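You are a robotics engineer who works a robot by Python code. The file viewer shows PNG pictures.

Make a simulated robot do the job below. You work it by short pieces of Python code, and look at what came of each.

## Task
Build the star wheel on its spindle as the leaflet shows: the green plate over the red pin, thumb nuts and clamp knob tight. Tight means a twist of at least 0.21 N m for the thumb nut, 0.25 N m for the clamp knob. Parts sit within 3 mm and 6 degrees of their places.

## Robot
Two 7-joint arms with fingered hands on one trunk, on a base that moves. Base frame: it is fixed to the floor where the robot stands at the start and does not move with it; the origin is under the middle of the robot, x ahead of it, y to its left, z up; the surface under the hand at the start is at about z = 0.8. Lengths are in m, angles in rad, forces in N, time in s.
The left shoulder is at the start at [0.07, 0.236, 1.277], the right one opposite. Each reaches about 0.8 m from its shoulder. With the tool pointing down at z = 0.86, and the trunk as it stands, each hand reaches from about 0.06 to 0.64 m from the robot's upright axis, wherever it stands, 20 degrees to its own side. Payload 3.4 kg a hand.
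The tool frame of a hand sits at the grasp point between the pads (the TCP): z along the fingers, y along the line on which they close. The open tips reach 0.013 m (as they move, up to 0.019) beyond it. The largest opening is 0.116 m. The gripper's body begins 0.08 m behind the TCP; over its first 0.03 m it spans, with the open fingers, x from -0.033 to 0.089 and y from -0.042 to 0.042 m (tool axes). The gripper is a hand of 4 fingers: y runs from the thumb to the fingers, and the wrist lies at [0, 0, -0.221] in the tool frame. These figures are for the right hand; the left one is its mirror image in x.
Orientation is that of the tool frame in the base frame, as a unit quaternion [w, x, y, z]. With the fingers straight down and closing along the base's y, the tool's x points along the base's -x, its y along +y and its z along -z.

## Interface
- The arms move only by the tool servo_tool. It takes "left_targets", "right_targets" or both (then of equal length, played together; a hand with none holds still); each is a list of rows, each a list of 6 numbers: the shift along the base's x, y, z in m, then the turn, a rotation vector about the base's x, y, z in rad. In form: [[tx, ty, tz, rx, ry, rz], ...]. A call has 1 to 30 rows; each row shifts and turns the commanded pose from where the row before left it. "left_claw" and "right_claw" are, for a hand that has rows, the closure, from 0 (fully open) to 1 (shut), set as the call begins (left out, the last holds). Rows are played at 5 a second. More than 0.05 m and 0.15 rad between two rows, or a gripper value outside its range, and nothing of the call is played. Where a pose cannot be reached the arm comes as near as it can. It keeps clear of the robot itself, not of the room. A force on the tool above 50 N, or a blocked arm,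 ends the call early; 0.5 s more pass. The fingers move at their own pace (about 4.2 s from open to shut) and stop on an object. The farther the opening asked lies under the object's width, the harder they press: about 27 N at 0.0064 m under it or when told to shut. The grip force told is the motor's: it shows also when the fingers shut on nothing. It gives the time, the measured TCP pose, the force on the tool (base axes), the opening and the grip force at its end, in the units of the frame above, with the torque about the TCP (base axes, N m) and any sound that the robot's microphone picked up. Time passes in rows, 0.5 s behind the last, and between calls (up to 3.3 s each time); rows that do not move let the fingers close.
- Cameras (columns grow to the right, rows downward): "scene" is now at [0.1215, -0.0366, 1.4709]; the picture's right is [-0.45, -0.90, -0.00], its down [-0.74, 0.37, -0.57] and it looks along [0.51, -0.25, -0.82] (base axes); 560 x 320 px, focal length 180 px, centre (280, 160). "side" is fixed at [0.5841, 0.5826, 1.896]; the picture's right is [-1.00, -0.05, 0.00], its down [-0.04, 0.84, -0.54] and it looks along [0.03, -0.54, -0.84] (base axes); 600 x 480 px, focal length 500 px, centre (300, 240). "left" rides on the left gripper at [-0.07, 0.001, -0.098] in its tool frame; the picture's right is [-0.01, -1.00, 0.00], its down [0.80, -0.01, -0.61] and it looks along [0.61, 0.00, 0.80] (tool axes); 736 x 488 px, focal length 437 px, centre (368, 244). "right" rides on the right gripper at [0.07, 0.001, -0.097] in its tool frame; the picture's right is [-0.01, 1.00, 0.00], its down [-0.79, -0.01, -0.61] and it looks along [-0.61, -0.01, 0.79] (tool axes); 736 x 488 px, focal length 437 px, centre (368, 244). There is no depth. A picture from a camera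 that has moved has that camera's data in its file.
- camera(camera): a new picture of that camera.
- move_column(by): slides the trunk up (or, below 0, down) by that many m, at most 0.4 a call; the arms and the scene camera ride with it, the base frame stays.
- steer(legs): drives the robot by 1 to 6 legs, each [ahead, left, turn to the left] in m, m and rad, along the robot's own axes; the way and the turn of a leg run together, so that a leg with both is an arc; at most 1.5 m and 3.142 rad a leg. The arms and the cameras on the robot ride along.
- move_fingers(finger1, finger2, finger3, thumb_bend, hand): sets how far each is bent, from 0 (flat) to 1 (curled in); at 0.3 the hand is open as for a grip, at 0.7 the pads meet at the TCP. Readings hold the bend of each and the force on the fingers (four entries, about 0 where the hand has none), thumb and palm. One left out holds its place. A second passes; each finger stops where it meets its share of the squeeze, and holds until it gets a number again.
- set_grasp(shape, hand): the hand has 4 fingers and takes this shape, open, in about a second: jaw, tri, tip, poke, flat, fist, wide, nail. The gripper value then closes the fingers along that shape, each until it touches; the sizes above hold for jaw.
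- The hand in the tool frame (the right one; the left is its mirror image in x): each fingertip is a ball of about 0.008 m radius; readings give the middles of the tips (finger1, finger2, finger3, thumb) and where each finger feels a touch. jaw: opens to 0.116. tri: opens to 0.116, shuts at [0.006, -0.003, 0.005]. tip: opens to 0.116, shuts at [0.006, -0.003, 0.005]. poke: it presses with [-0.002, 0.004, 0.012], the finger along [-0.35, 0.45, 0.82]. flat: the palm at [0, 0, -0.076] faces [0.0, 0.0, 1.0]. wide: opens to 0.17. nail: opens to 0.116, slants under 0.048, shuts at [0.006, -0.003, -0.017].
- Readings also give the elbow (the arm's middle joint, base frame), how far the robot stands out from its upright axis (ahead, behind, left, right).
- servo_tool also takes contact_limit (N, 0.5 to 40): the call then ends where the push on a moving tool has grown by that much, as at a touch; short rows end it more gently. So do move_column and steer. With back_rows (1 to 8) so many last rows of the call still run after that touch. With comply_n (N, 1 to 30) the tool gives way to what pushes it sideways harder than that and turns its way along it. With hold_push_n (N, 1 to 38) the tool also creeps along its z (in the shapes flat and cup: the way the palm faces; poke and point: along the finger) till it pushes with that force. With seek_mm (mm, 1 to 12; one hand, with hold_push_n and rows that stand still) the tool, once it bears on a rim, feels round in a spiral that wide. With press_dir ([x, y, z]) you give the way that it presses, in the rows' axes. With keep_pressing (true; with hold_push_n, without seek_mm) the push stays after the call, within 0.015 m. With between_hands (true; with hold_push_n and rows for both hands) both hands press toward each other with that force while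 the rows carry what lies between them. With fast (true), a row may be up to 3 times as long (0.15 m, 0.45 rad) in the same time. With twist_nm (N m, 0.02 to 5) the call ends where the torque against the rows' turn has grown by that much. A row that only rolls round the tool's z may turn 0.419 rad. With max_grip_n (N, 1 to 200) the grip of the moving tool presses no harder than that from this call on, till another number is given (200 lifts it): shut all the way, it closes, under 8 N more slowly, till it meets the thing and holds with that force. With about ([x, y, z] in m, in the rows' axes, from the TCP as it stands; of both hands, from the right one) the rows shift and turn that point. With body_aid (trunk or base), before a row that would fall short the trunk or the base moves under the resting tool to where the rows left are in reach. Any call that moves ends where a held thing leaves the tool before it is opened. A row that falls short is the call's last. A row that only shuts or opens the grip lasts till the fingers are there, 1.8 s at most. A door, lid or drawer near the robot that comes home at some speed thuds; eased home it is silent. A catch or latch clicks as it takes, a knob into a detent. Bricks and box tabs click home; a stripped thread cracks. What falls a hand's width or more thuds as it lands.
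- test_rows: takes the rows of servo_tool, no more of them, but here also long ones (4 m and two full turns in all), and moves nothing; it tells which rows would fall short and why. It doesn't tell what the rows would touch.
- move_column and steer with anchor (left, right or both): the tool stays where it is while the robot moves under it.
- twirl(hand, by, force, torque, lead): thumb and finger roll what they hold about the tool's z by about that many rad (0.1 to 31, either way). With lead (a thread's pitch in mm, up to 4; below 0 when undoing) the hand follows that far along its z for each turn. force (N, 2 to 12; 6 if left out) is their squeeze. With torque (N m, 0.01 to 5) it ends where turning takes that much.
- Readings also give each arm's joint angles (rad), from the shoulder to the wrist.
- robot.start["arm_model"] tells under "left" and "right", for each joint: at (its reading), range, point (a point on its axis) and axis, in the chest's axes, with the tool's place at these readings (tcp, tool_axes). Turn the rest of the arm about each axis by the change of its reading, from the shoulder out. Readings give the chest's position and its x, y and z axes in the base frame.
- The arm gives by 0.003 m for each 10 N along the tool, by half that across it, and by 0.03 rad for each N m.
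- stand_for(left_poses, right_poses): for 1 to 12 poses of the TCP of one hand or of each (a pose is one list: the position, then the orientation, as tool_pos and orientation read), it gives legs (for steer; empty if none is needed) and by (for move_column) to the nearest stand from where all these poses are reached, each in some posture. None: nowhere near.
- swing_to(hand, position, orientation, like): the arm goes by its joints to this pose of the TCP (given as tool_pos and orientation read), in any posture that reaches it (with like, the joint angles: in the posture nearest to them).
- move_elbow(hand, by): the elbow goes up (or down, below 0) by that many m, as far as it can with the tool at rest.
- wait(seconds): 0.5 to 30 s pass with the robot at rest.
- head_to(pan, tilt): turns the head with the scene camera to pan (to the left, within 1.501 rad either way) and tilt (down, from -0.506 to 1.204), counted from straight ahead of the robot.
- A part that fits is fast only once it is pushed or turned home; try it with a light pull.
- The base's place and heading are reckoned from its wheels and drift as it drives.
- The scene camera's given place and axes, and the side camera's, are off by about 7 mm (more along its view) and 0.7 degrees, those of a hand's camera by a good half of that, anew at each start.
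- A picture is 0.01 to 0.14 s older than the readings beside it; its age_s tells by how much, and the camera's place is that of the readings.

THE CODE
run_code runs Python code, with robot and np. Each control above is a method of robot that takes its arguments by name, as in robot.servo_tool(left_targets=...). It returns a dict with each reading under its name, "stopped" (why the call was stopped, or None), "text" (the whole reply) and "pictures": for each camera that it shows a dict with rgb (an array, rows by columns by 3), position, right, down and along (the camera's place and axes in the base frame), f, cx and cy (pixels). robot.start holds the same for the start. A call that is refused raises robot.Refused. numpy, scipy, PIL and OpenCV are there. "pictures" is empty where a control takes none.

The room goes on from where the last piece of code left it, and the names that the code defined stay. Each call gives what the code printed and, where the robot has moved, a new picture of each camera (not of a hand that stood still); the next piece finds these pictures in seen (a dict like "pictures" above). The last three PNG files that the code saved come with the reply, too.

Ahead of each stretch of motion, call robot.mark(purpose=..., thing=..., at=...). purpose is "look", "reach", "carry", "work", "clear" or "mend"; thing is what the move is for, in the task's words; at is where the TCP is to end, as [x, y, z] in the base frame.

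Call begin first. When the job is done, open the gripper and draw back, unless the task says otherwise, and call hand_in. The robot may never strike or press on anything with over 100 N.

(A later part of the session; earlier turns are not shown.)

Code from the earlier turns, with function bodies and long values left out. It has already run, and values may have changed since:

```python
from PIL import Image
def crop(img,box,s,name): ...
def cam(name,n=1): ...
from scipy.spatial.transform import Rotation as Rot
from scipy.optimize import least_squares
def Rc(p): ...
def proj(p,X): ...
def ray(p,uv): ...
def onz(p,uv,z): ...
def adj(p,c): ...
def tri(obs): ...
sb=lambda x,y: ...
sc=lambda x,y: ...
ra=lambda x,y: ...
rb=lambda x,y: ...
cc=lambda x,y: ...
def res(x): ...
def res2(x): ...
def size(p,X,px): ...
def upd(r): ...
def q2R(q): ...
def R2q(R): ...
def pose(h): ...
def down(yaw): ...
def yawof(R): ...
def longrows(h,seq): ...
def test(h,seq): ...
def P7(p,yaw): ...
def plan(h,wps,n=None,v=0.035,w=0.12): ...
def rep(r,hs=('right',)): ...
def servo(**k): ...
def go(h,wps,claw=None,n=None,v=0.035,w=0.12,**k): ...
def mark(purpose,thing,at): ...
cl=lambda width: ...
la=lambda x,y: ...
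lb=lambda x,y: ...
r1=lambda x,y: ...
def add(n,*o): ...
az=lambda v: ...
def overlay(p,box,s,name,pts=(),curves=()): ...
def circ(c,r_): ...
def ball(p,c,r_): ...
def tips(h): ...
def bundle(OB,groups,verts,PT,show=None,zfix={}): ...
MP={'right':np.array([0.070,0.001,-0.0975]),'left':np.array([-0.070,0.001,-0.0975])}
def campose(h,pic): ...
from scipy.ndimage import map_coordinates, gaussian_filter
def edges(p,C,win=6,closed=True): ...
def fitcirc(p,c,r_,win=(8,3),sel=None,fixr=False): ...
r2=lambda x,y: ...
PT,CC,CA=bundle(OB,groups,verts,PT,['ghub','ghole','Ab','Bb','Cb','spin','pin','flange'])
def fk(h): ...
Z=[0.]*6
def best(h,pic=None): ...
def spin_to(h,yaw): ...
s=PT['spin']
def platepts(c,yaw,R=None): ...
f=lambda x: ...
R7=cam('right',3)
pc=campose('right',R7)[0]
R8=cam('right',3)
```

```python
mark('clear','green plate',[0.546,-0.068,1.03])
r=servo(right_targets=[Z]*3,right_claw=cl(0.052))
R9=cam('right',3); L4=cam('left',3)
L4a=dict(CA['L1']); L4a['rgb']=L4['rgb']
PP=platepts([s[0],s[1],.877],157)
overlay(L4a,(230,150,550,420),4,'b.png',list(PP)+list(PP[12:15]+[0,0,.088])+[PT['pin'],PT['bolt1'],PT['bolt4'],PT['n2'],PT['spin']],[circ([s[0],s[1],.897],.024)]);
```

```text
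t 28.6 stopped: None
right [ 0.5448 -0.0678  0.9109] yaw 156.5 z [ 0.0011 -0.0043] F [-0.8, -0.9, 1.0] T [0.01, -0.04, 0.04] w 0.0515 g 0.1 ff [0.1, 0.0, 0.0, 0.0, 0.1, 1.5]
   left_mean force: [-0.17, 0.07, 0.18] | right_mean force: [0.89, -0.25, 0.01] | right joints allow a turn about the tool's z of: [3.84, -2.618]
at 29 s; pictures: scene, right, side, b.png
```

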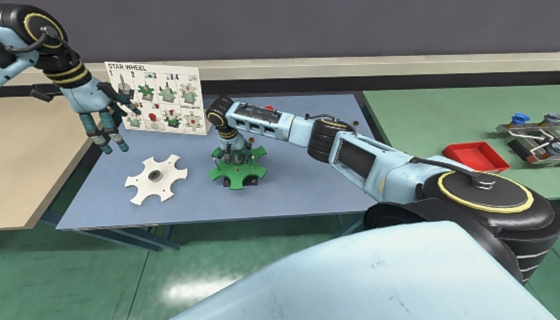

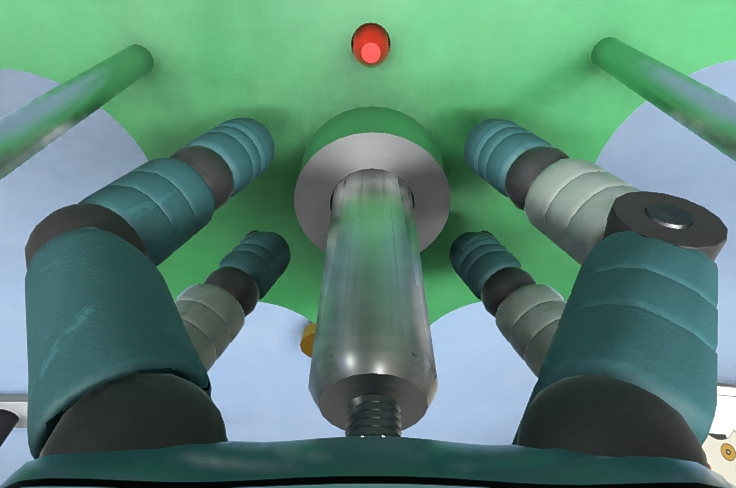

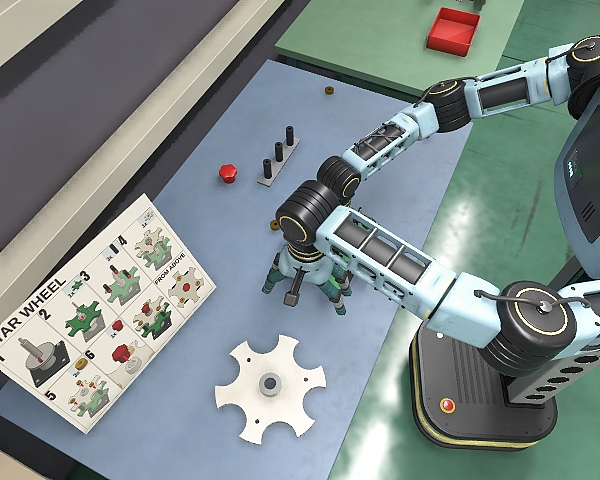

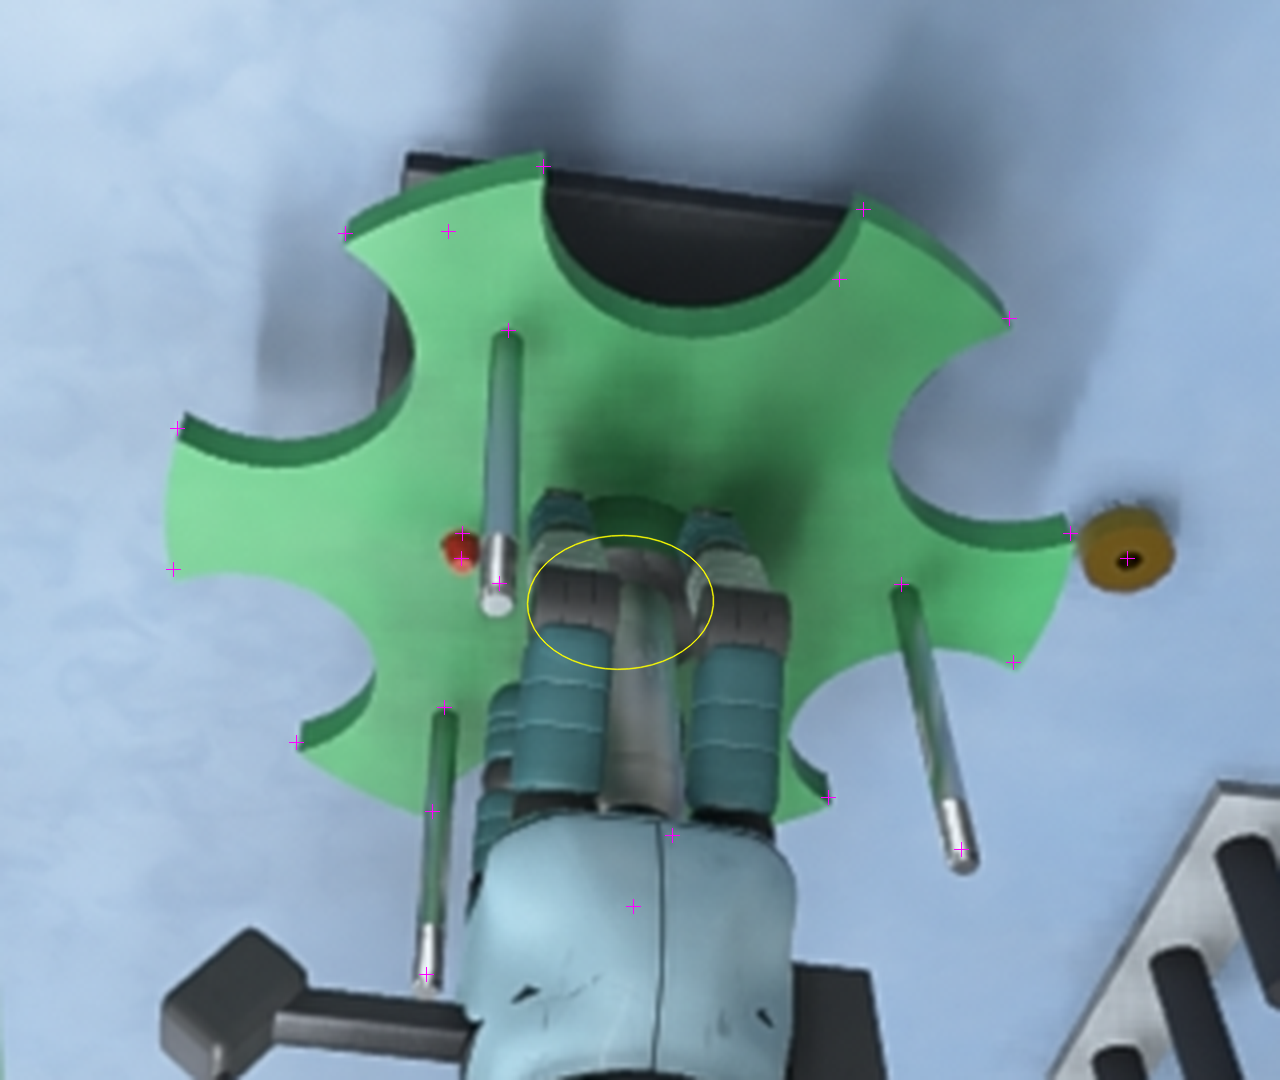

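```python
ST={a:np.array([s[0]+.078*np.cos(np.radians(a)),s[1]+.078*np.sin(np.radians(a)),0.967]) for a in(97,217,337)}
def tst(h,seq,sh):
    r=robot.test_rows(**{h+'_targets':longrows(h,[(np.array(p)-sh,y) for p,y in seq])}); return r['text'].split('\n')[0][:330]
xy=lambda n,z:[*(PT[n] if isinstance(n,str) else ST[n])[:2],z]
for sh in([.23,-.07,-.08],[.25,-.07,-.08],[.25,-.07,-.04]):
    sh=np.array(sh); print('==',sh)
    for n,z,y,a,y2 in[('sp3',.855,100,97,130),('sp2',.855,215,337,185),('sp1',.855,190,217,190),('n2',.805,157,337,157),('n1',.805,130,97,130),('n3',.805,150,217,190),('knob',.825,157,'spin',157)]:
        print(n,tst('right',[(xy(n,1.0),y),(xy(n,z),y),(xy(n,.98),y),(xy(a,1.05),y2),(xy(a,.935),y2)],sh))
    print('white',tst('left',[(xy('whub',1.0),193),(xy('whub',.825),193),(xy('whub',1.0),193),(xy('spin',1.04),217),(xy('spin',.97),217)],sh))
```

```text
== [ 0.23 -0.07 -0.08]
sp3 every row is in reach
sp2 every row is in reach
sp1 every row is in reach
n2 every row is in reach
n1 every row is in reach
n3 right hand would fall short: row 1, 2, 3, 4, 5 (row 1: joint 4 at its end (1 is at the shoulder); short by 0.333 m and 0.07 rad; another posture of the arm reaches the last pose; with body_aid the robot looks for a place from which the rows are in reach)
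knob every row is in reach
white every row is in reach
== [ 0.25 -0.07 -0.08]
sp3 every row is in reach
sp2 every row is in reach
sp1 every row is in reach
n2 every row is in reach
n1 every row is in reach
n3 right hand would fall short: row 1, 2, 3, 4, 5 (row 1: joint 4 at its end (1 is at the shoulder); short by 0.353 m and 0.052 rad; another posture of the arm reaches the last pose; with body_aid the robot looks for a place from which the rows are in reach)
knob every row is in reach
white every row is in reach
== [ 0.25 -0.07 -0.04]
sp3 every row is in reach
sp2 every row is in reach
sp1 every row is in reach
n2 every row is in reach
n1 right hand would fall short: row 4 (row 4: joint 4 at its end (1 is at the shoulder); short by 0.339 m and 0.0 rad; another posture of the arm reaches the last pose; with body_aid the robot looks for a place from which the rows are in reach)
n3 right hand would fall short: row 1, 2, 3, 4, 5 (row 1: joint 4 at its end (1 is at the shoulder); short by 0.341 m and 0.052 rad; another posture of the arm reaches the last pose; with body_aid the robot looks for a place from which the rows are in reach)
knob every row is in reach
white every row is in reach
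at 29 s; pictures: scene, side
```

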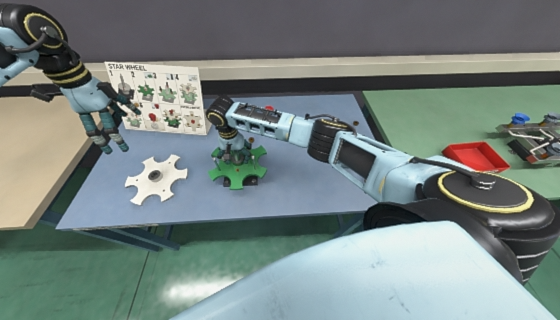

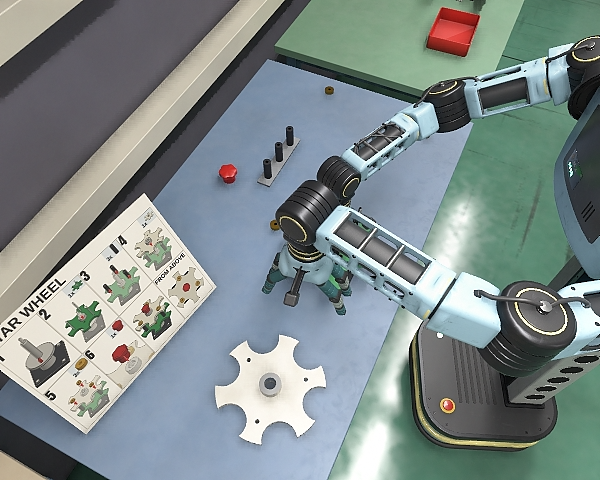

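```python
for sh in([.21,-.06,-.08],[.22,-.05,-.05],[.23,-.05,-.0],[.23,-.04,-.06]):
    sh=np.array(sh); print('==',sh)
    for n,z,y,a,y2,via in[('n1',.805,130,97,130,[.58,-.4,.98]),('n3',.805,110,217,157,[.47,-.47,.93]),('knob',.825,157,'spin',157,[.7,-.2,1.0])]:
        print(n,tst('right',[(via,(y+y2)/2),(xy(n,.88),y),(xy(n,z),y),(xy(n,.88),y),(via,(y+y2)/2),(xy(a,1.03),y2),(xy(a,.955),y2)],sh))
```

```text
== [ 0.21 -0.06 -0.08]
n1 every row is in reach
n3 right hand would fall short: row 5, 6, 7 (row 5: joint 4 at its end (1 is at the shoulder); short by 0.152 m and 0.279 rad; another posture of the arm reaches the last pose; with body_aid the robot looks for a place from which the rows are in reach)
knob every row is in reach
== [ 0.22 -0.05 -0.05]
n1 every row is in reach
n3 right hand would fall short: row 6, 7 (row 6: joint 4 at its end (1 is at the shoulder); short by 0.32 m and 0.367 rad; another posture of the arm reaches the last pose; with body_aid the robot looks for a place from which the rows are in reach)
knob every row is in reach
== [ 0.23 -0.05 -0.  ]
n1 every row is in reach
n3 right hand would fall short: row 6, 7 (row 6: joint 4 at its end (1 is at the shoulder); short by 0.302 m and 0.332 rad; another posture of the arm reaches the last pose; with body_aid the robot looks for a place from which the rows are in reach)
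knob right hand would fall short: row 3 (row 3: the arm is stretched; short by 0.016 m and 0.0 rad; another posture of the arm reaches the last pose; with body_aid the robot looks for a place from which the rows are in reach)
== [ 0.23 -0.04 -0.06]
n1 every row is in reach
n3 right hand would fall short: row 6, 7 (row 6: joint 4 at its end (1 is at the shoulder); short by 0.325 m and 0.367 rad; another posture of the arm reaches the last pose; with body_aid the robot looks for a place from which the rows are in reach)
knob every row is in reach
at 29 s; pictures: scene, side
```

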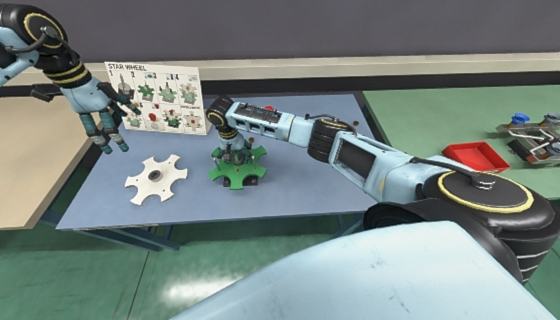

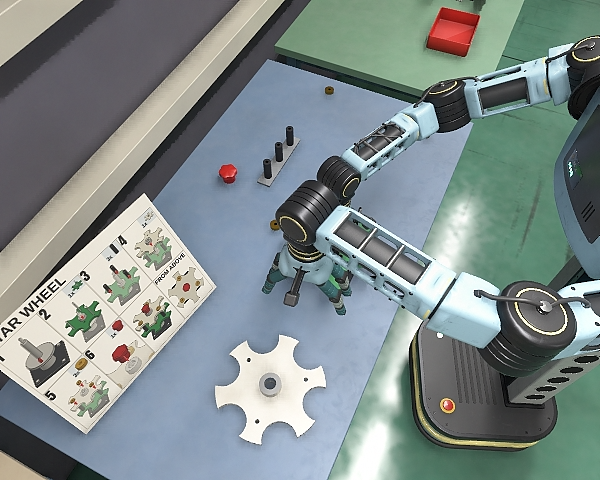

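```python
sh=np.array([.23,-.04,0])
print(tst('right',[([.62,-.35,.98],150),([.48,-.54,.9],130),(xy('n3',.85),110),(xy('n3',.79),110),(xy('n3',.85),110),([.48,-.54,.9],130),([.6,-.35,1.0],150),(xy(217,1.02),157),(xy(217,.95),157)],sh))
mark('clear','green plate',[0.50,-0.25,1.04])
p=pose('right')[0]
r=go('right',[([p[0],p[1],1.02],156.5),([p[0]-.01,p[1]-.05,1.04],145),([0.50,-0.29,1.0],100)],n=17)
```

```text
every row is in reach
t 33.3 stopped: None
right [ 0.5028 -0.2885  1.001 ] yaw 100.1 z [-0.0072  0.0008] F [-0.8, -0.3, 0.3] T [-0.02, -0.01, 0.01] w 0.0518 g 0.1 ff [0.1, 0.0, 0.0, 0.0, 0.0, 0.0]
   right joints allow a turn about the tool's z of: [2.618, -3.316]
at 33 s; pictures: scene, right, side
```

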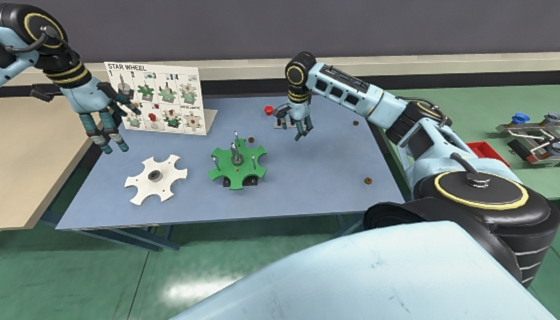

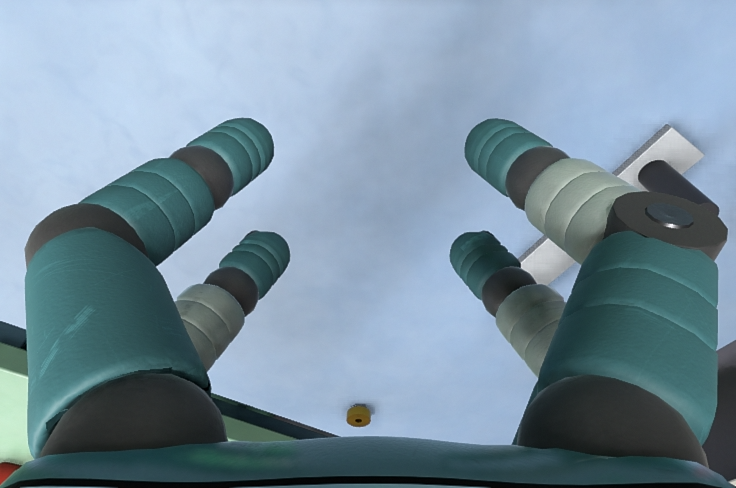

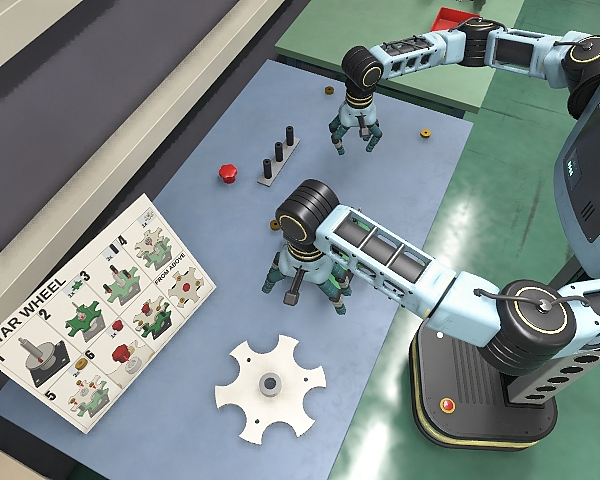

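```python
L5=cam('left',4)
mark('reach','spacer',[*PT['sp3'][:2],0.855])
r=upd(robot.steer(legs=[[0.23,-0.04,0.0]],anchor='left')); rep(r,('left','right')); print(r['robot x, y, heading'],r['chest position'],r['left_elbow'])
r=upd(robot.set_grasp(shape='tip',hand='right')); rep(r); print(r['right_fingertips'])
L6=cam('left',4); Image.fromarray(np.vstack([L5['rgb'],L6['rgb']])).save('a.png')
```

```text
t 38.6 stopped: None
left [0.5999 0.1834 1.1287] yaw 255.2 z [0.0007 0.0056] F [0.4, -0.4, -0.1] T [0.0, 0.04, 0.0] w 0.1159 g 0.1 ff [0.0, 0.0, 0.0, 0.0, 0.1, 0.0]
right [ 0.7344 -0.3279  1.0016] yaw 100.0 z [-0.0056 -0.0005] F [-0.1, 0.4, 0.5] T [0.02, 0.02, -0.02] w 0.0518 g 0.2 ff [0.0, 0.0, 0.1, 0.1, 0.1, 0.0]
[0.2293, -0.0389, -0.005] [0.2358, -0.0395, 1.2777] [0.4304, 0.4361, 1.3215]
t 39.5 stopped: None
right [ 0.7348 -0.328   1.0013] yaw 100.0 z [-0.0056 -0.0005] F [0.6, 0.0, -0.1] T [-0.01, 0.01, -0.04] w 0.1138 g 0.1 ff [0.0, 0.0, 0.1, 0.0, 0.0, 0.0]
[[0.0189, 0.0645, 0.0052], [-0.019, 0.0649, 0.0046], [-0.0191, -0.0654, 0.0055], [0.0189, -0.0651, 0.0043]]
at 40 s; pictures: scene, right, left, side, a.png
```

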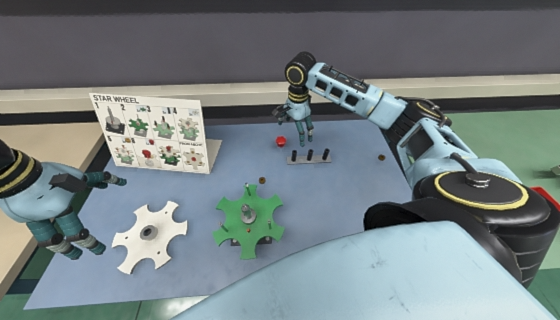

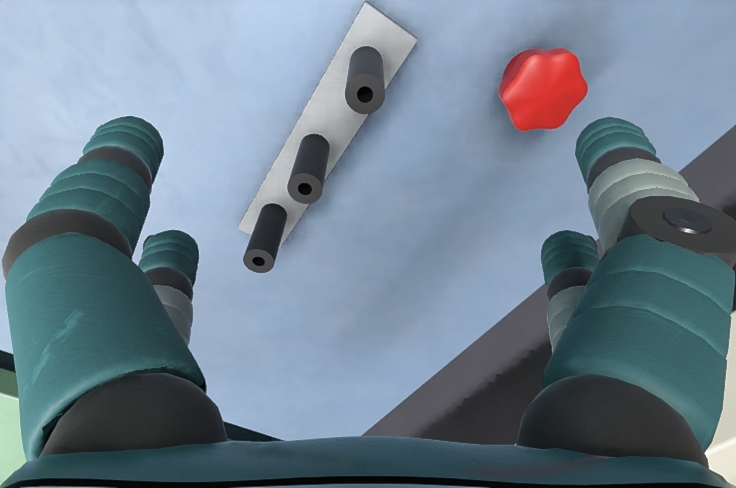

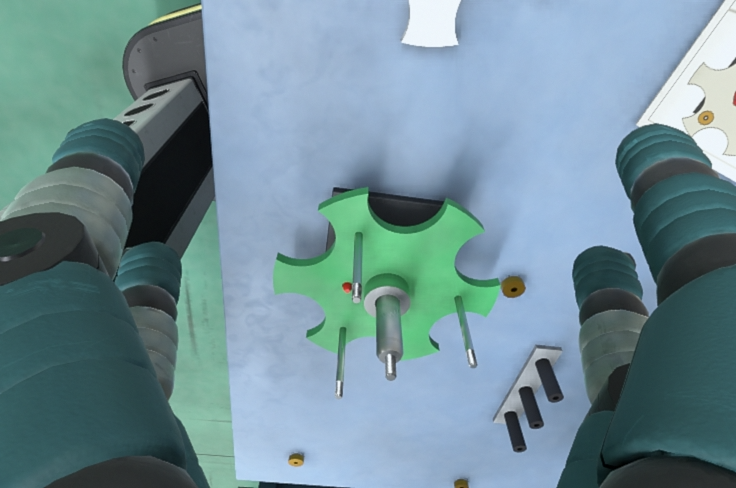

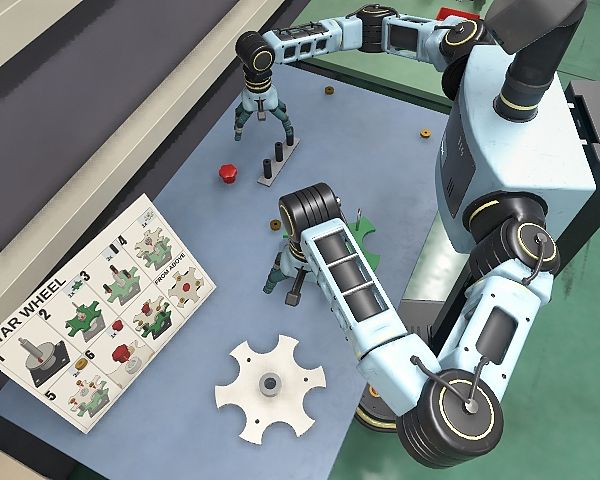

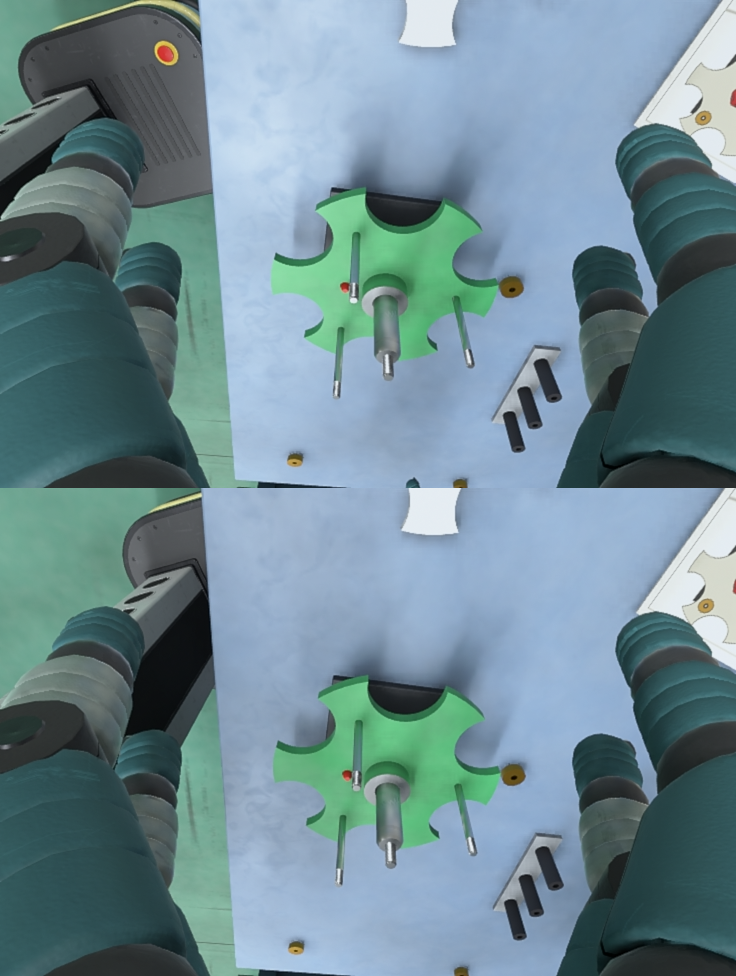

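```python
def look(h,n=2):
    pic=cam(h,n); a=adj(pic,CC[h[0].upper()]); a['tp'],a['tR']=campose(h,pic); return a
A=look('right',3); SP={}
for n,uv in(('sp3',(365,94)),('sp2',(305,188.5)),('sp1',(258.5,261))):
    o=fitcirc(A,onz(A,uv,0.863),.0043,(4,2)); o2=fitcirc(A,o[0],.0105,(3,2)); SP[n]=o[0]; print(n,o,o2[1],o[0]-PT[n])
print('knob',onz(A,(545,91),0.831),PT['knob']); print(A['tp'])
RA1=A
off=np.array([0.006,-0.003,0])
t=SP['sp3']-down(100).apply(off); t[2]=0.888
r=go('right',[(t,100)],claw=cl(0.04),n=12)
print(r['right_fingertips'])
```

```text
sp3 (array([ 0.73 , -0.338,  0.863]), np.float64(0.004365888657387162), np.float64(0.04611078844649931)) 0.010976671874315735 [ 0.001   0.0018 -0.0017]
sp2 (array([ 0.7028, -0.4029,  0.863 ]), np.float64(0.004333603542093703), np.float64(0.05483977321314292)) 0.011039233119019304 [ 0.0011  0.0016 -0.0017]
sp1 (array([ 0.6754, -0.468 ,  0.863 ]), np.float64(0.0042668837917193), np.float64(0.071154940455561)) 0.011044857393489815 [ 0.001   0.0011 -0.0017]
knob [ 0.8396 -0.3272  0.831 ] [ 0.8392 -0.3305  0.8319]
[ 0.7328 -0.3284  1.0016]
t 42.4 stopped: None
right [ 0.7359 -0.3444  0.8882] yaw 100.0 z [-0.0039 -0.0046] F [-0.7, 0.2, 0.4] T [-0.01, -0.02, -0.01] w 0.04 g 0.0 ff [0.1, 0.0, 0.0, 0.1, 0.0, 0.0]
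   right joints allow a turn about the tool's z of: [3.491, -3.316]
[[0.0182, 0.0284, 0.005], [-0.0194, 0.0281, 0.0046], [-0.0185, -0.0279, 0.0051], [0.0186, -0.028, 0.0052]]
at 42 s; pictures: scene, right, side
```

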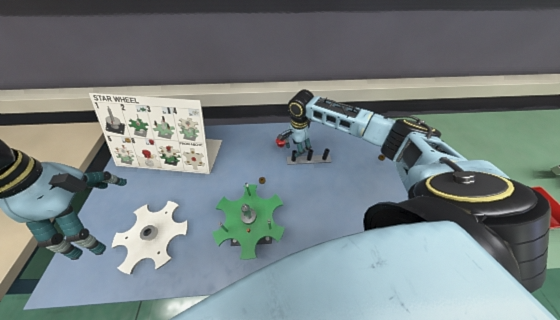

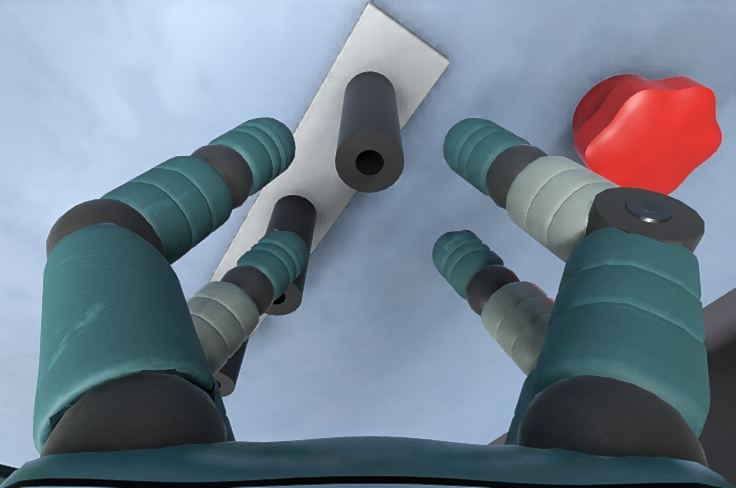

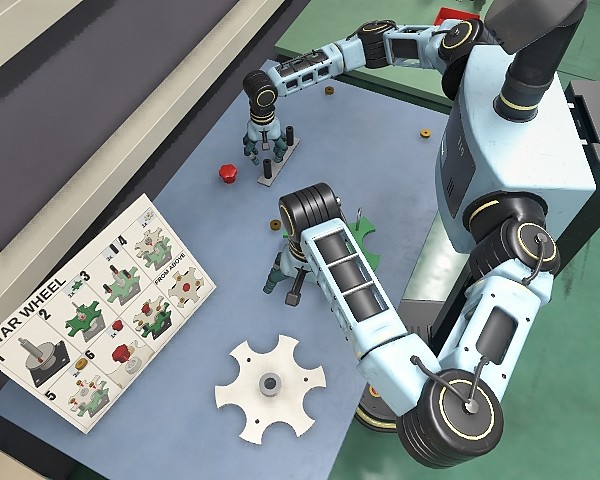

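```python
MP['right']=np.array([0.070,0.0018,-0.0975])
def intool(A,X): return A['tR'].inv().apply(np.array(X)-A['tp'])
A=look('right',3); RA2=A
o=fitcirc(A,onz(A,(369.7,162),0.863),.0043,(4,2)); o2=fitcirc(A,o[0],.011,(3,2)); print(o,o2,intool(A,o[0]),A['tp'])
print('tri',tri([(RA1,proj(RA1,SP['sp3'])[0]),(A,proj(A,o[0])[0])]))
PIN=np.array([0.019,0,0.005])
d=o[0]-[0,0,0.012]-(A['tp']+A['tR'].apply(PIN)); print(d)
lev=(down(100)*A['tR'].inv()).as_rotvec(); print(lev)
rows=[[d[0]*.5,d[1]*.5,d[2]*.12,*lev],[d[0]*.5,d[1]*.5,d[2]*.25,0,0,0],[0,0,d[2]*.38,0,0,0],[0,0,d[2]*.25,0,0,0]]
r=servo(right_targets=rows)
A=look('right',3)
o=fitcirc(A,o[0],.0043,(10,3)); o2=fitcirc(A,o[0],.011,(3,2)); print(o,o2,intool(A,o[0]),A['tp'])
```

```text
(array([ 0.7313, -0.3367,  0.863 ]), np.float64(0.004478942128763346), np.float64(0.03031311431291126)) (array([ 0.7313, -0.3366,  0.863 ]), np.float64(0.011050662277035288), np.float64(0.06368035390179154)) [ 0.0073 -0.0003  0.0267] [ 0.7329 -0.3437  0.8897]
tri [ 0.731  -0.3395  0.8578]
[ 0.0017 -0.0117 -0.0336]
[ 0.0027 -0.0018 -0.001 ]
t 44.0 stopped: None
right [ 0.7348 -0.3546  0.8548] yaw 100.1 z [-0.0005  0.0056] F [0.1, -0.3, 0.3] T [-0.02, 0.01, -0.01] w 0.04 g 0.1 ff [0.0, 0.0, 0.0, 0.0, 0.1, 0.0]
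   right joints allow a turn about the tool's z of: [3.665, -3.316]
(array([ 0.7309, -0.3368,  0.863 ]), np.float64(0.0045231168694459725), np.float64(0.02172664498252628)) (array([ 0.7309, -0.3368,  0.863 ]), np.float64(0.011081232382206943), np.float64(0.03354114281058779)) [ 0.0181  0.0013 -0.0065] [ 0.7328 -0.3549  0.8564]
at 44 s; pictures: scene, right, side
```

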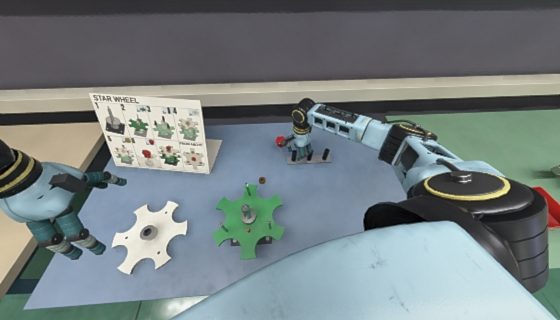

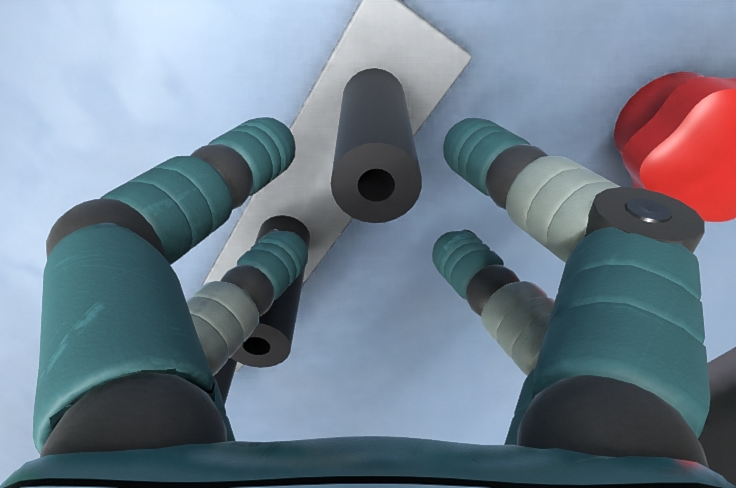

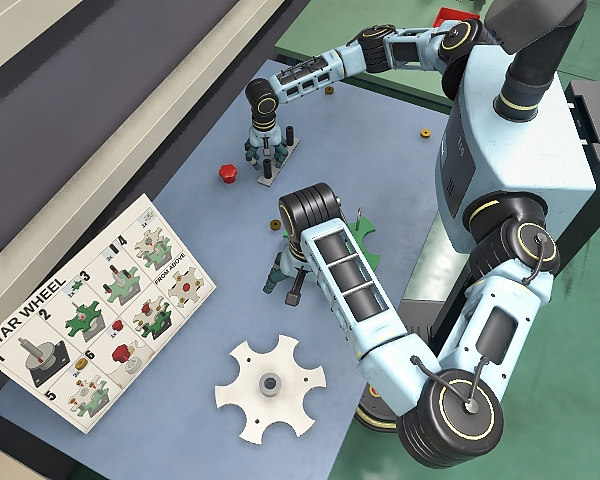

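```python
d=A['tR'].apply([-0.0006,0.0013,0])
r=servo(right_targets=[[d[0],d[1],0,0,0,0]]+[Z]*4,right_claw=cl(0.012),max_grip_n=12)
print(r['right_fingertips'])
def spacer_in_hand(A,name='a.png'):
    # fit top circle (r=11) for height, and the lower rim for tilt
    c=A['tp']+A['tR'].apply([0.019,0,-0.007])
    o=fitcirc(A,c,.0045,(10,3)); o=fitcirc(A,o[0],.011,(5,2))
    top=A['position']+(o[0]-A['position'])*0.011/o[1]
    b=top-[0,0,.06]; ub=proj(A,b)[0]
    ob=fitcirc(A,b,.011,(8,3,2),sel=lambda e:e[:,1]<ub[1]-2,fixr=True)
    return top,ob[0]
A=look('right',3); top,bot=spacer_in_hand(A); print(intool(A,top),intool(A,bot),bot-top)
if 0.016<r['right_gripper_width']<0.024:
    mark('carry','spacer',[*ST[97][:2],0.932])
    r=servo(right_targets=[[0,0,z,0,0,0] for z in(.004,.01,.016,.02,.02)])
    A=look('right',3); top,bot=spacer_in_hand(A); print(intool(A,top),intool(A,bot),bot-top)
overlay(A,(270,40,470,240),5,'a.png',[top,bot],[circ(top,.011),circ(bot,.011)]);
```

```text
t 45.1 stopped: None
right [ 0.7365 -0.3576  0.8558] yaw 100.0 z [-0.0005  0.0056] F [-0.4, -0.8, 0.3] T [0.02, -0.05, -0.03] w 0.0172 g 12.1 ff [10.5, 0.0, 0.0, 0.0, 10.4, 0.0]
   left_mean force: [0.08, -0.02, 0.18] | right_mean force: [-0.2, 0.26, -0.11] | right_touch: [[0.0194, 0.0097, 0.0038], -, -, [0.0177, -0.01, 0.0039]] | right joints allow a turn about the tool's z of: [3.665, -3.316]
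[[0.019, 0.0151, 0.0043], [-0.0194, 0.0055, 0.0005], [-0.0187, -0.0061, 0.0009], [0.0192, -0.0156, 0.003]]
[ 0.02   -0.0003 -0.009 ] [ 0.0196 -0.0003  0.051 ] [ 0.0001 -0.     -0.06  ]
t 46.7 stopped: None
right [ 0.738  -0.3536  0.9233] yaw 100.0 z [0.0026 0.0031] F [0.2, 0.3, -1.6] T [-0.01, 0.0, 0.02] w 0.0168 g 11.7 ff [10.4, 0.0, 0.1, 0.0, 10.5, 0.1]
   right_touch: [[0.0187, 0.0099, 0.004], -, -, [0.0181, -0.0101, 0.0039]] | right joints allow a turn about the tool's z of: [3.665, -3.316]
[ 0.02   -0.0003 -0.0091] [ 0.0197 -0.0003  0.0509] [ 0.0002 -0.0001 -0.06  ]
at 47 s; pictures: scene, right, side, a.png
```

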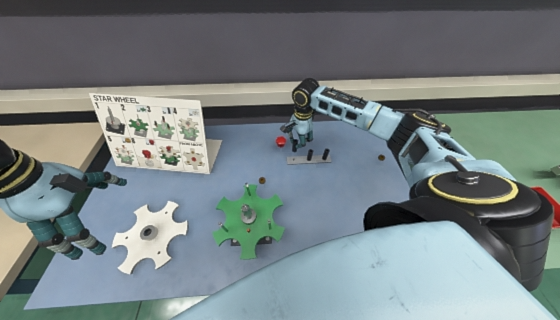

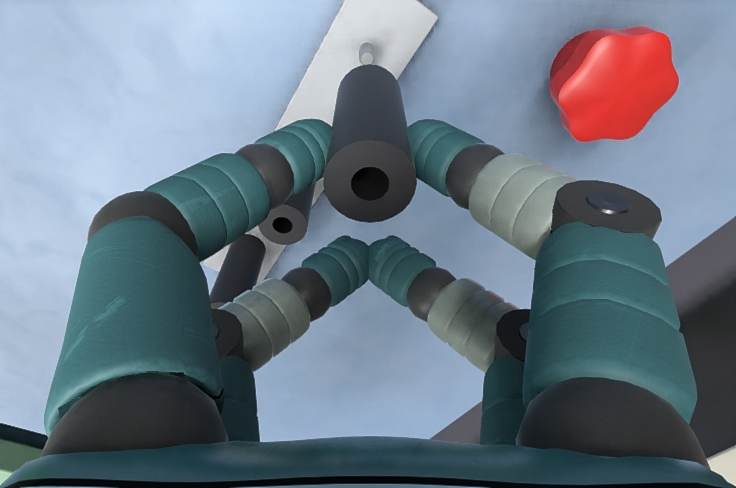

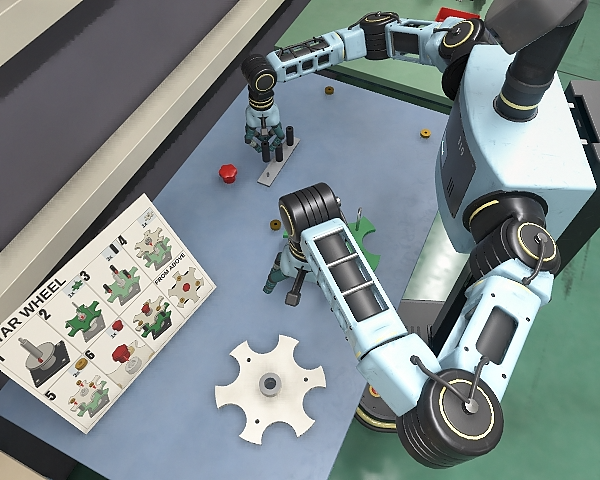

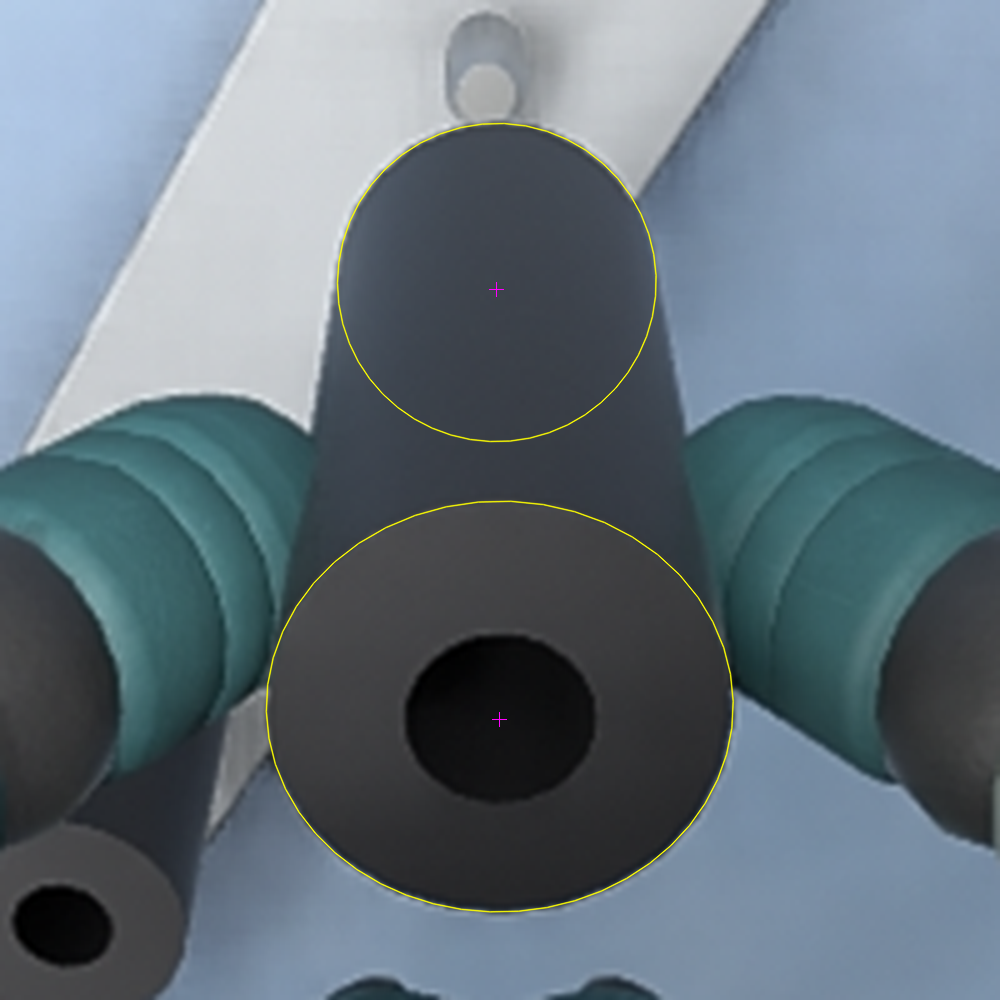

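```python
BOT=intool(A,bot)
Rt=spin_to('right',115); t=ST[97]+[0,0.001,0.04]-Rt.apply(BOT); p=pose('right')[0]
mid=p+(t-p)*0.45; mid[2]=t[2]+0.005
r=go('right',[(mid,spin_to('right',107)),(t,Rt)])
A=look('right',3); top,bot=spacer_in_hand(A); print(intool(A,top),intool(A,bot),bot-top,bot)
overlay(A,(300,0,440,140),7,'a.png',[bot,[*bot[:2],.966],[*bot[:2],.878]],[circ(bot,.011),circ([*bot[:2],.966],.003),circ([*bot[:2],.878],.004)]);
B=look('left',3); crop(B['rgb'],(280,200,500,440),4,'b.png')
```

```text
t 51.0 stopped: None
right [ 0.546  -0.0084  1.0578] yaw 114.9 z [-0.0034  0.0022] F [-0.2, 0.0, -1.0] T [0.02, 0.01, -0.02] w 0.0168 g 12.0 ff [10.5, 0.0, 0.1, 0.0, 10.5, 0.0]
   right_touch: [[0.0184, 0.0103, 0.0037], -, -, [0.0182, -0.0104, 0.0037]] | right joints allow a turn about the tool's z of: [1.745, -4.189]
[ 0.02   -0.0002 -0.009 ] [ 0.0197 -0.0004  0.051 ] [-0.0003 -0.0001 -0.06  ] [0.5357 0.009  1.0083]
at 51 s; pictures: scene, right, side, a.png, b.png
```

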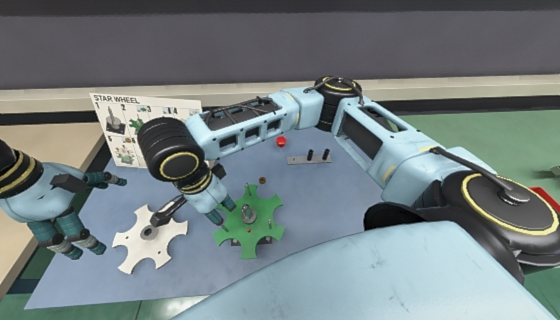

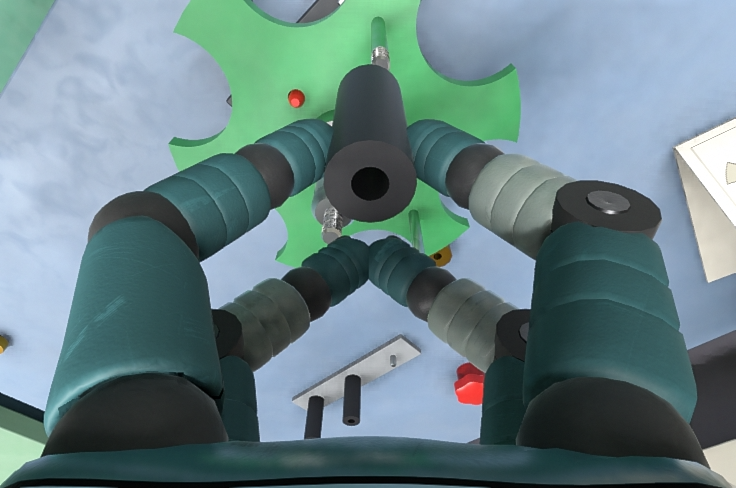

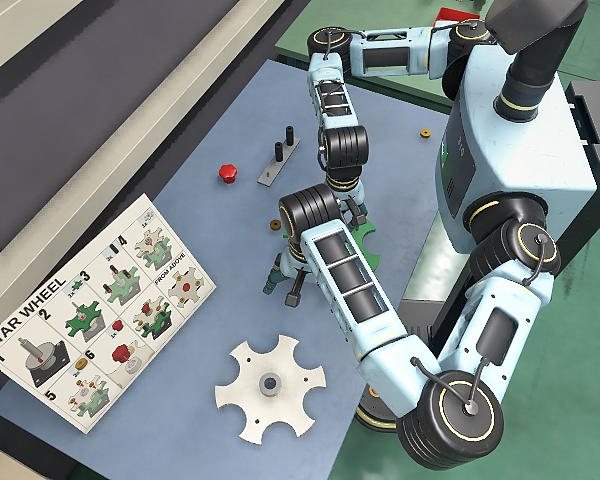

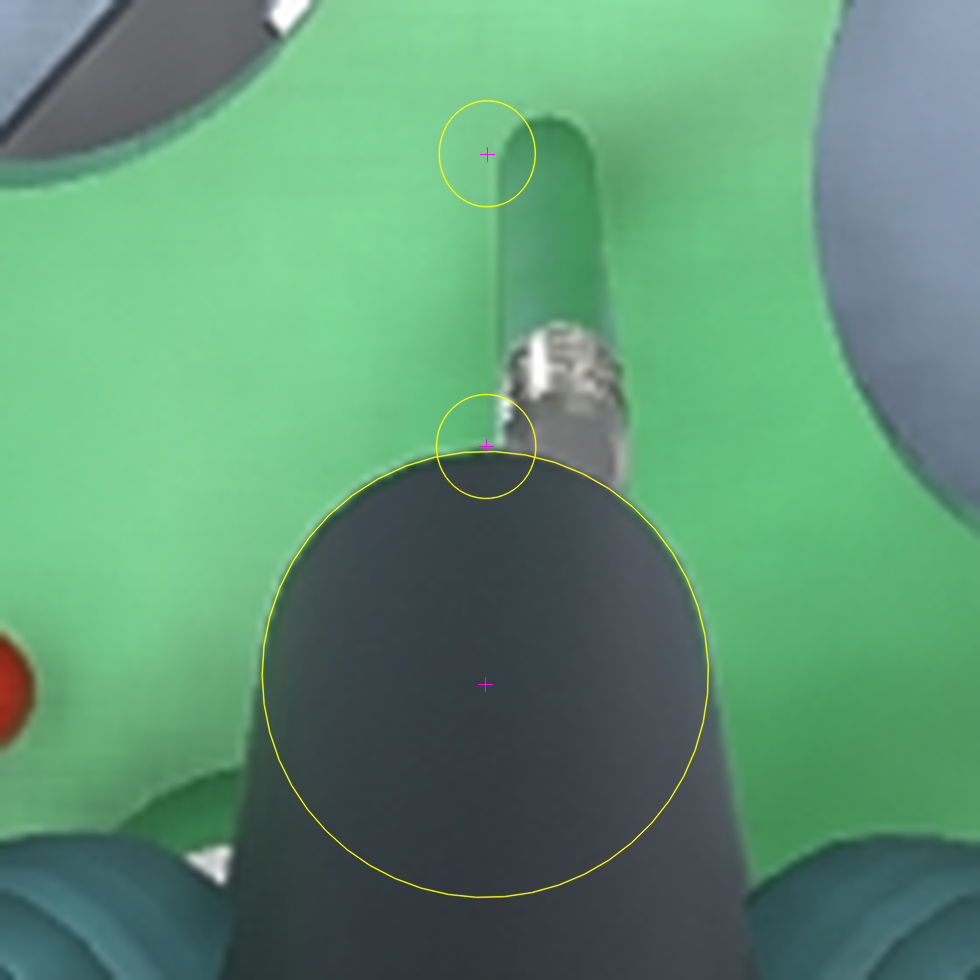

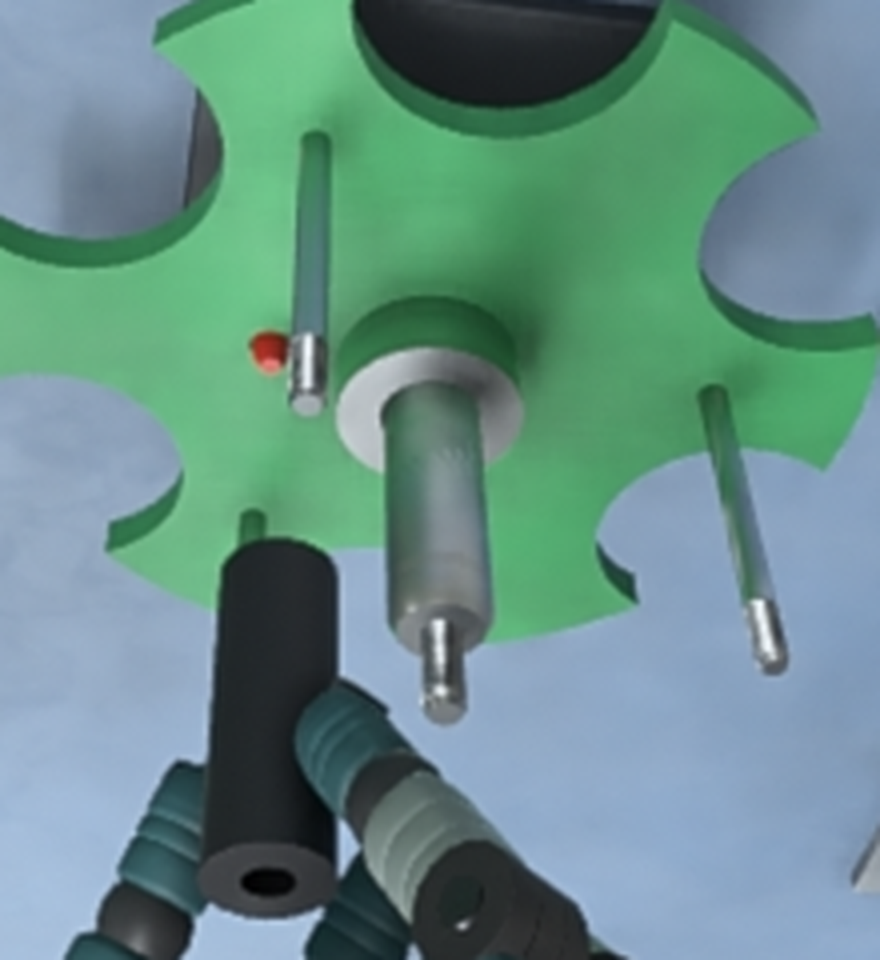

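```python
g=PT['ghub']
for a in (6.4,66.4,126.4,186.4,246.4,306.4):
    c=g+[.112*np.cos(np.radians(a)),.112*np.sin(np.radians(a)),-.02]; pc_=CA['R']
    o=fitcirc(pc_,c,.037,(4,2,1.5),sel=lambda e:np.array([np.linalg.norm((onz(pc_,u,c[2])-g)[:2])<.115 for u in e])); print(a,np.linalg.norm((o[0]-g)[:2]),o[1],o[2])
```

```text
6.4 0.11251187409142904 0.03672703416596185 0.12505777928119646
66.4 0.11256618063185221 0.03698809722443208 0.036658929778592836
126.4 0.11206852993371992 0.03690727503862497 0.04879828039237519
186.4 0.11204015588360285 0.036958309646520124 0.043883369745728595
246.4 0.11200642305787692 0.03692723605459073 0.07257157538581235
306.4 0.11225065186857136 0.03697681054364868 0.10284746407776199
at 51 s; pictures: none, as the robot has not moved
```

```python
def outline():
    P_=[];N_=[]
    for k in range(6):
        for e in np.linspace(-10.5,10.5,12): a=np.radians(60*k+e); P_.append([.12*np.cos(a),.12*np.sin(a),0]); N_.append([np.cos(a),np.sin(a),0])
        a0=np.radians(60*k+30); c=np.array([.112*np.cos(a0),.112*np.sin(a0),0])
        for e in np.linspace(-88,88,30): a=a0+np.pi+np.radians(e); v=np.array([np.cos(a),np.sin(a),0]); P_.append(c+.037*v); N_.append(-v)
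    return np.array(P_),np.array(N_)
OP,ON=outline()
isgreen=lambda v:(v[1]>1.2*v[0])&(v[1]>1.17*v[2])
iswhite=lambda v:(v[0]>0.93*v[2])&(v[0]>0.9*v[1])&(v[0]>70)
def fitplate(p,c,yaw,test=isgreen,wins=(12,5,2.5,2),tilt=True,th_=0.012):
    im=gaussian_filter(p['rgb'].astype(float),(0.5,0.5,0)); x=np.array([*c,yaw,0,0],float)
    RR=lambda x:Rot.from_rotvec([x[4],x[5],0])*Rot.from_rotvec([0,0,np.radians(x[3])])
    for w_ in wins:
        R=RR(x); W=x[:3]+R.apply(OP); N=R.apply(ON); vis=((p['position']-W)*N).sum(1)>0
        M=OP-np.outer(vis,[0,0,th_]); W=x[:3]+R.apply(M); u=proj(p,W)
        t=proj(p,W+np.cross([0,0,1],N)*1e-3)-u; n=np.c_[t[:,1],-t[:,0]]; n/=np.linalg.norm(n,axis=1)[:,None]
        n*=np.sign(((proj(p,W+N*1e-3)-u)*n).sum(1))[:,None]
        d=np.arange(-w_-2,w_+2.01,.1); E=[];I=[]
        for i in range(len(u)):
            if not(3<u[i,0]<im.shape[1]-3 and 3<u[i,1]<im.shape[0]-3): continue
            q=u[i]+np.outer(d,n[i])-.5
            v=np.array([map_coordinates(im[...,k],[q[:,1],q[:,0]],order=1,mode='nearest') for k in range(3)])
            m=test(v); gr=np.linalg.norm(gaussian_filter(v,(0,5),order=(0,1),mode='nearest'),axis=0)
            sc_=gr[20:-20]*(m[:-40]&~m[40:])
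            if sc_.max()>0.4: j=sc_.argmax(); E.append(u[i]+d[20+j]*n[i]); I.append(i)
        E=np.array(E)
        f=lambda x:np.r_[((proj(p,x[:3]+RR(x).apply(M[I]))-E)*n[I]).sum(1),x[4:]*(30 if tilt else 3e4)]
        so=least_squares(f,x,loss='soft_l1',f_scale=0.3,x_scale=[.001]*3+[1,.01,.01]); x=so.x
    print('plate fit',x,'n',len(I),'med %.2f'%np.median(np.abs(so.fun)))
    return x,RR(x)
def studs(x,R,h=0.088): return {a:x[:3]+R.apply([.078*np.cos(np.radians(a-157)),.078*np.sin(np.radians(a-157)),h]) for a in(97,217,337)}
x,R=fitplate(A,[s[0],s[1],.878],157); sr=studs(x,R); print(sr[97],sr[97]-bot)
print('direct',onz(A,(378.1,24.1),x[2]),onz(A,(380.4,66),x[2]+.088))
xl,Rl=fitplate(B,[s[0],s[1],.878],157); sl=studs(xl,Rl)
overlay(A,(160,0,540,280),3.5,'a.png',list(sr.values())+list(studs(x,R,0).values())+[x[:3]+R.apply([0,0,.110]),x[:3]+R.apply([.042,0,.006])],[x[:3]+R.apply(OP)])
overlay(B,(260,180,520,440),4,'b.png',list(sl.values())+[xl[:3]+Rl.apply([0,0,.110])],[circ(xl[:3]+Rl.apply(R.inv().apply(q-x[:3])),.011) for q in(top,bot)]);
```

```text
plate fit [  0.5504  -0.0673   0.8781 157.1285  -0.003   -0.0016] n 159 med 0.11
[0.5406 0.0103 0.9658] [ 0.0049  0.0013 -0.0425]
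direct [0.5407 0.0101 0.8781] [0.5403 0.0102 0.9661]
plate fit [  0.5539  -0.0669   0.8802 157.4192   0.0032  -0.0025] n 230 med 0.18
at 51 s; pictures: a.png, b.png
```

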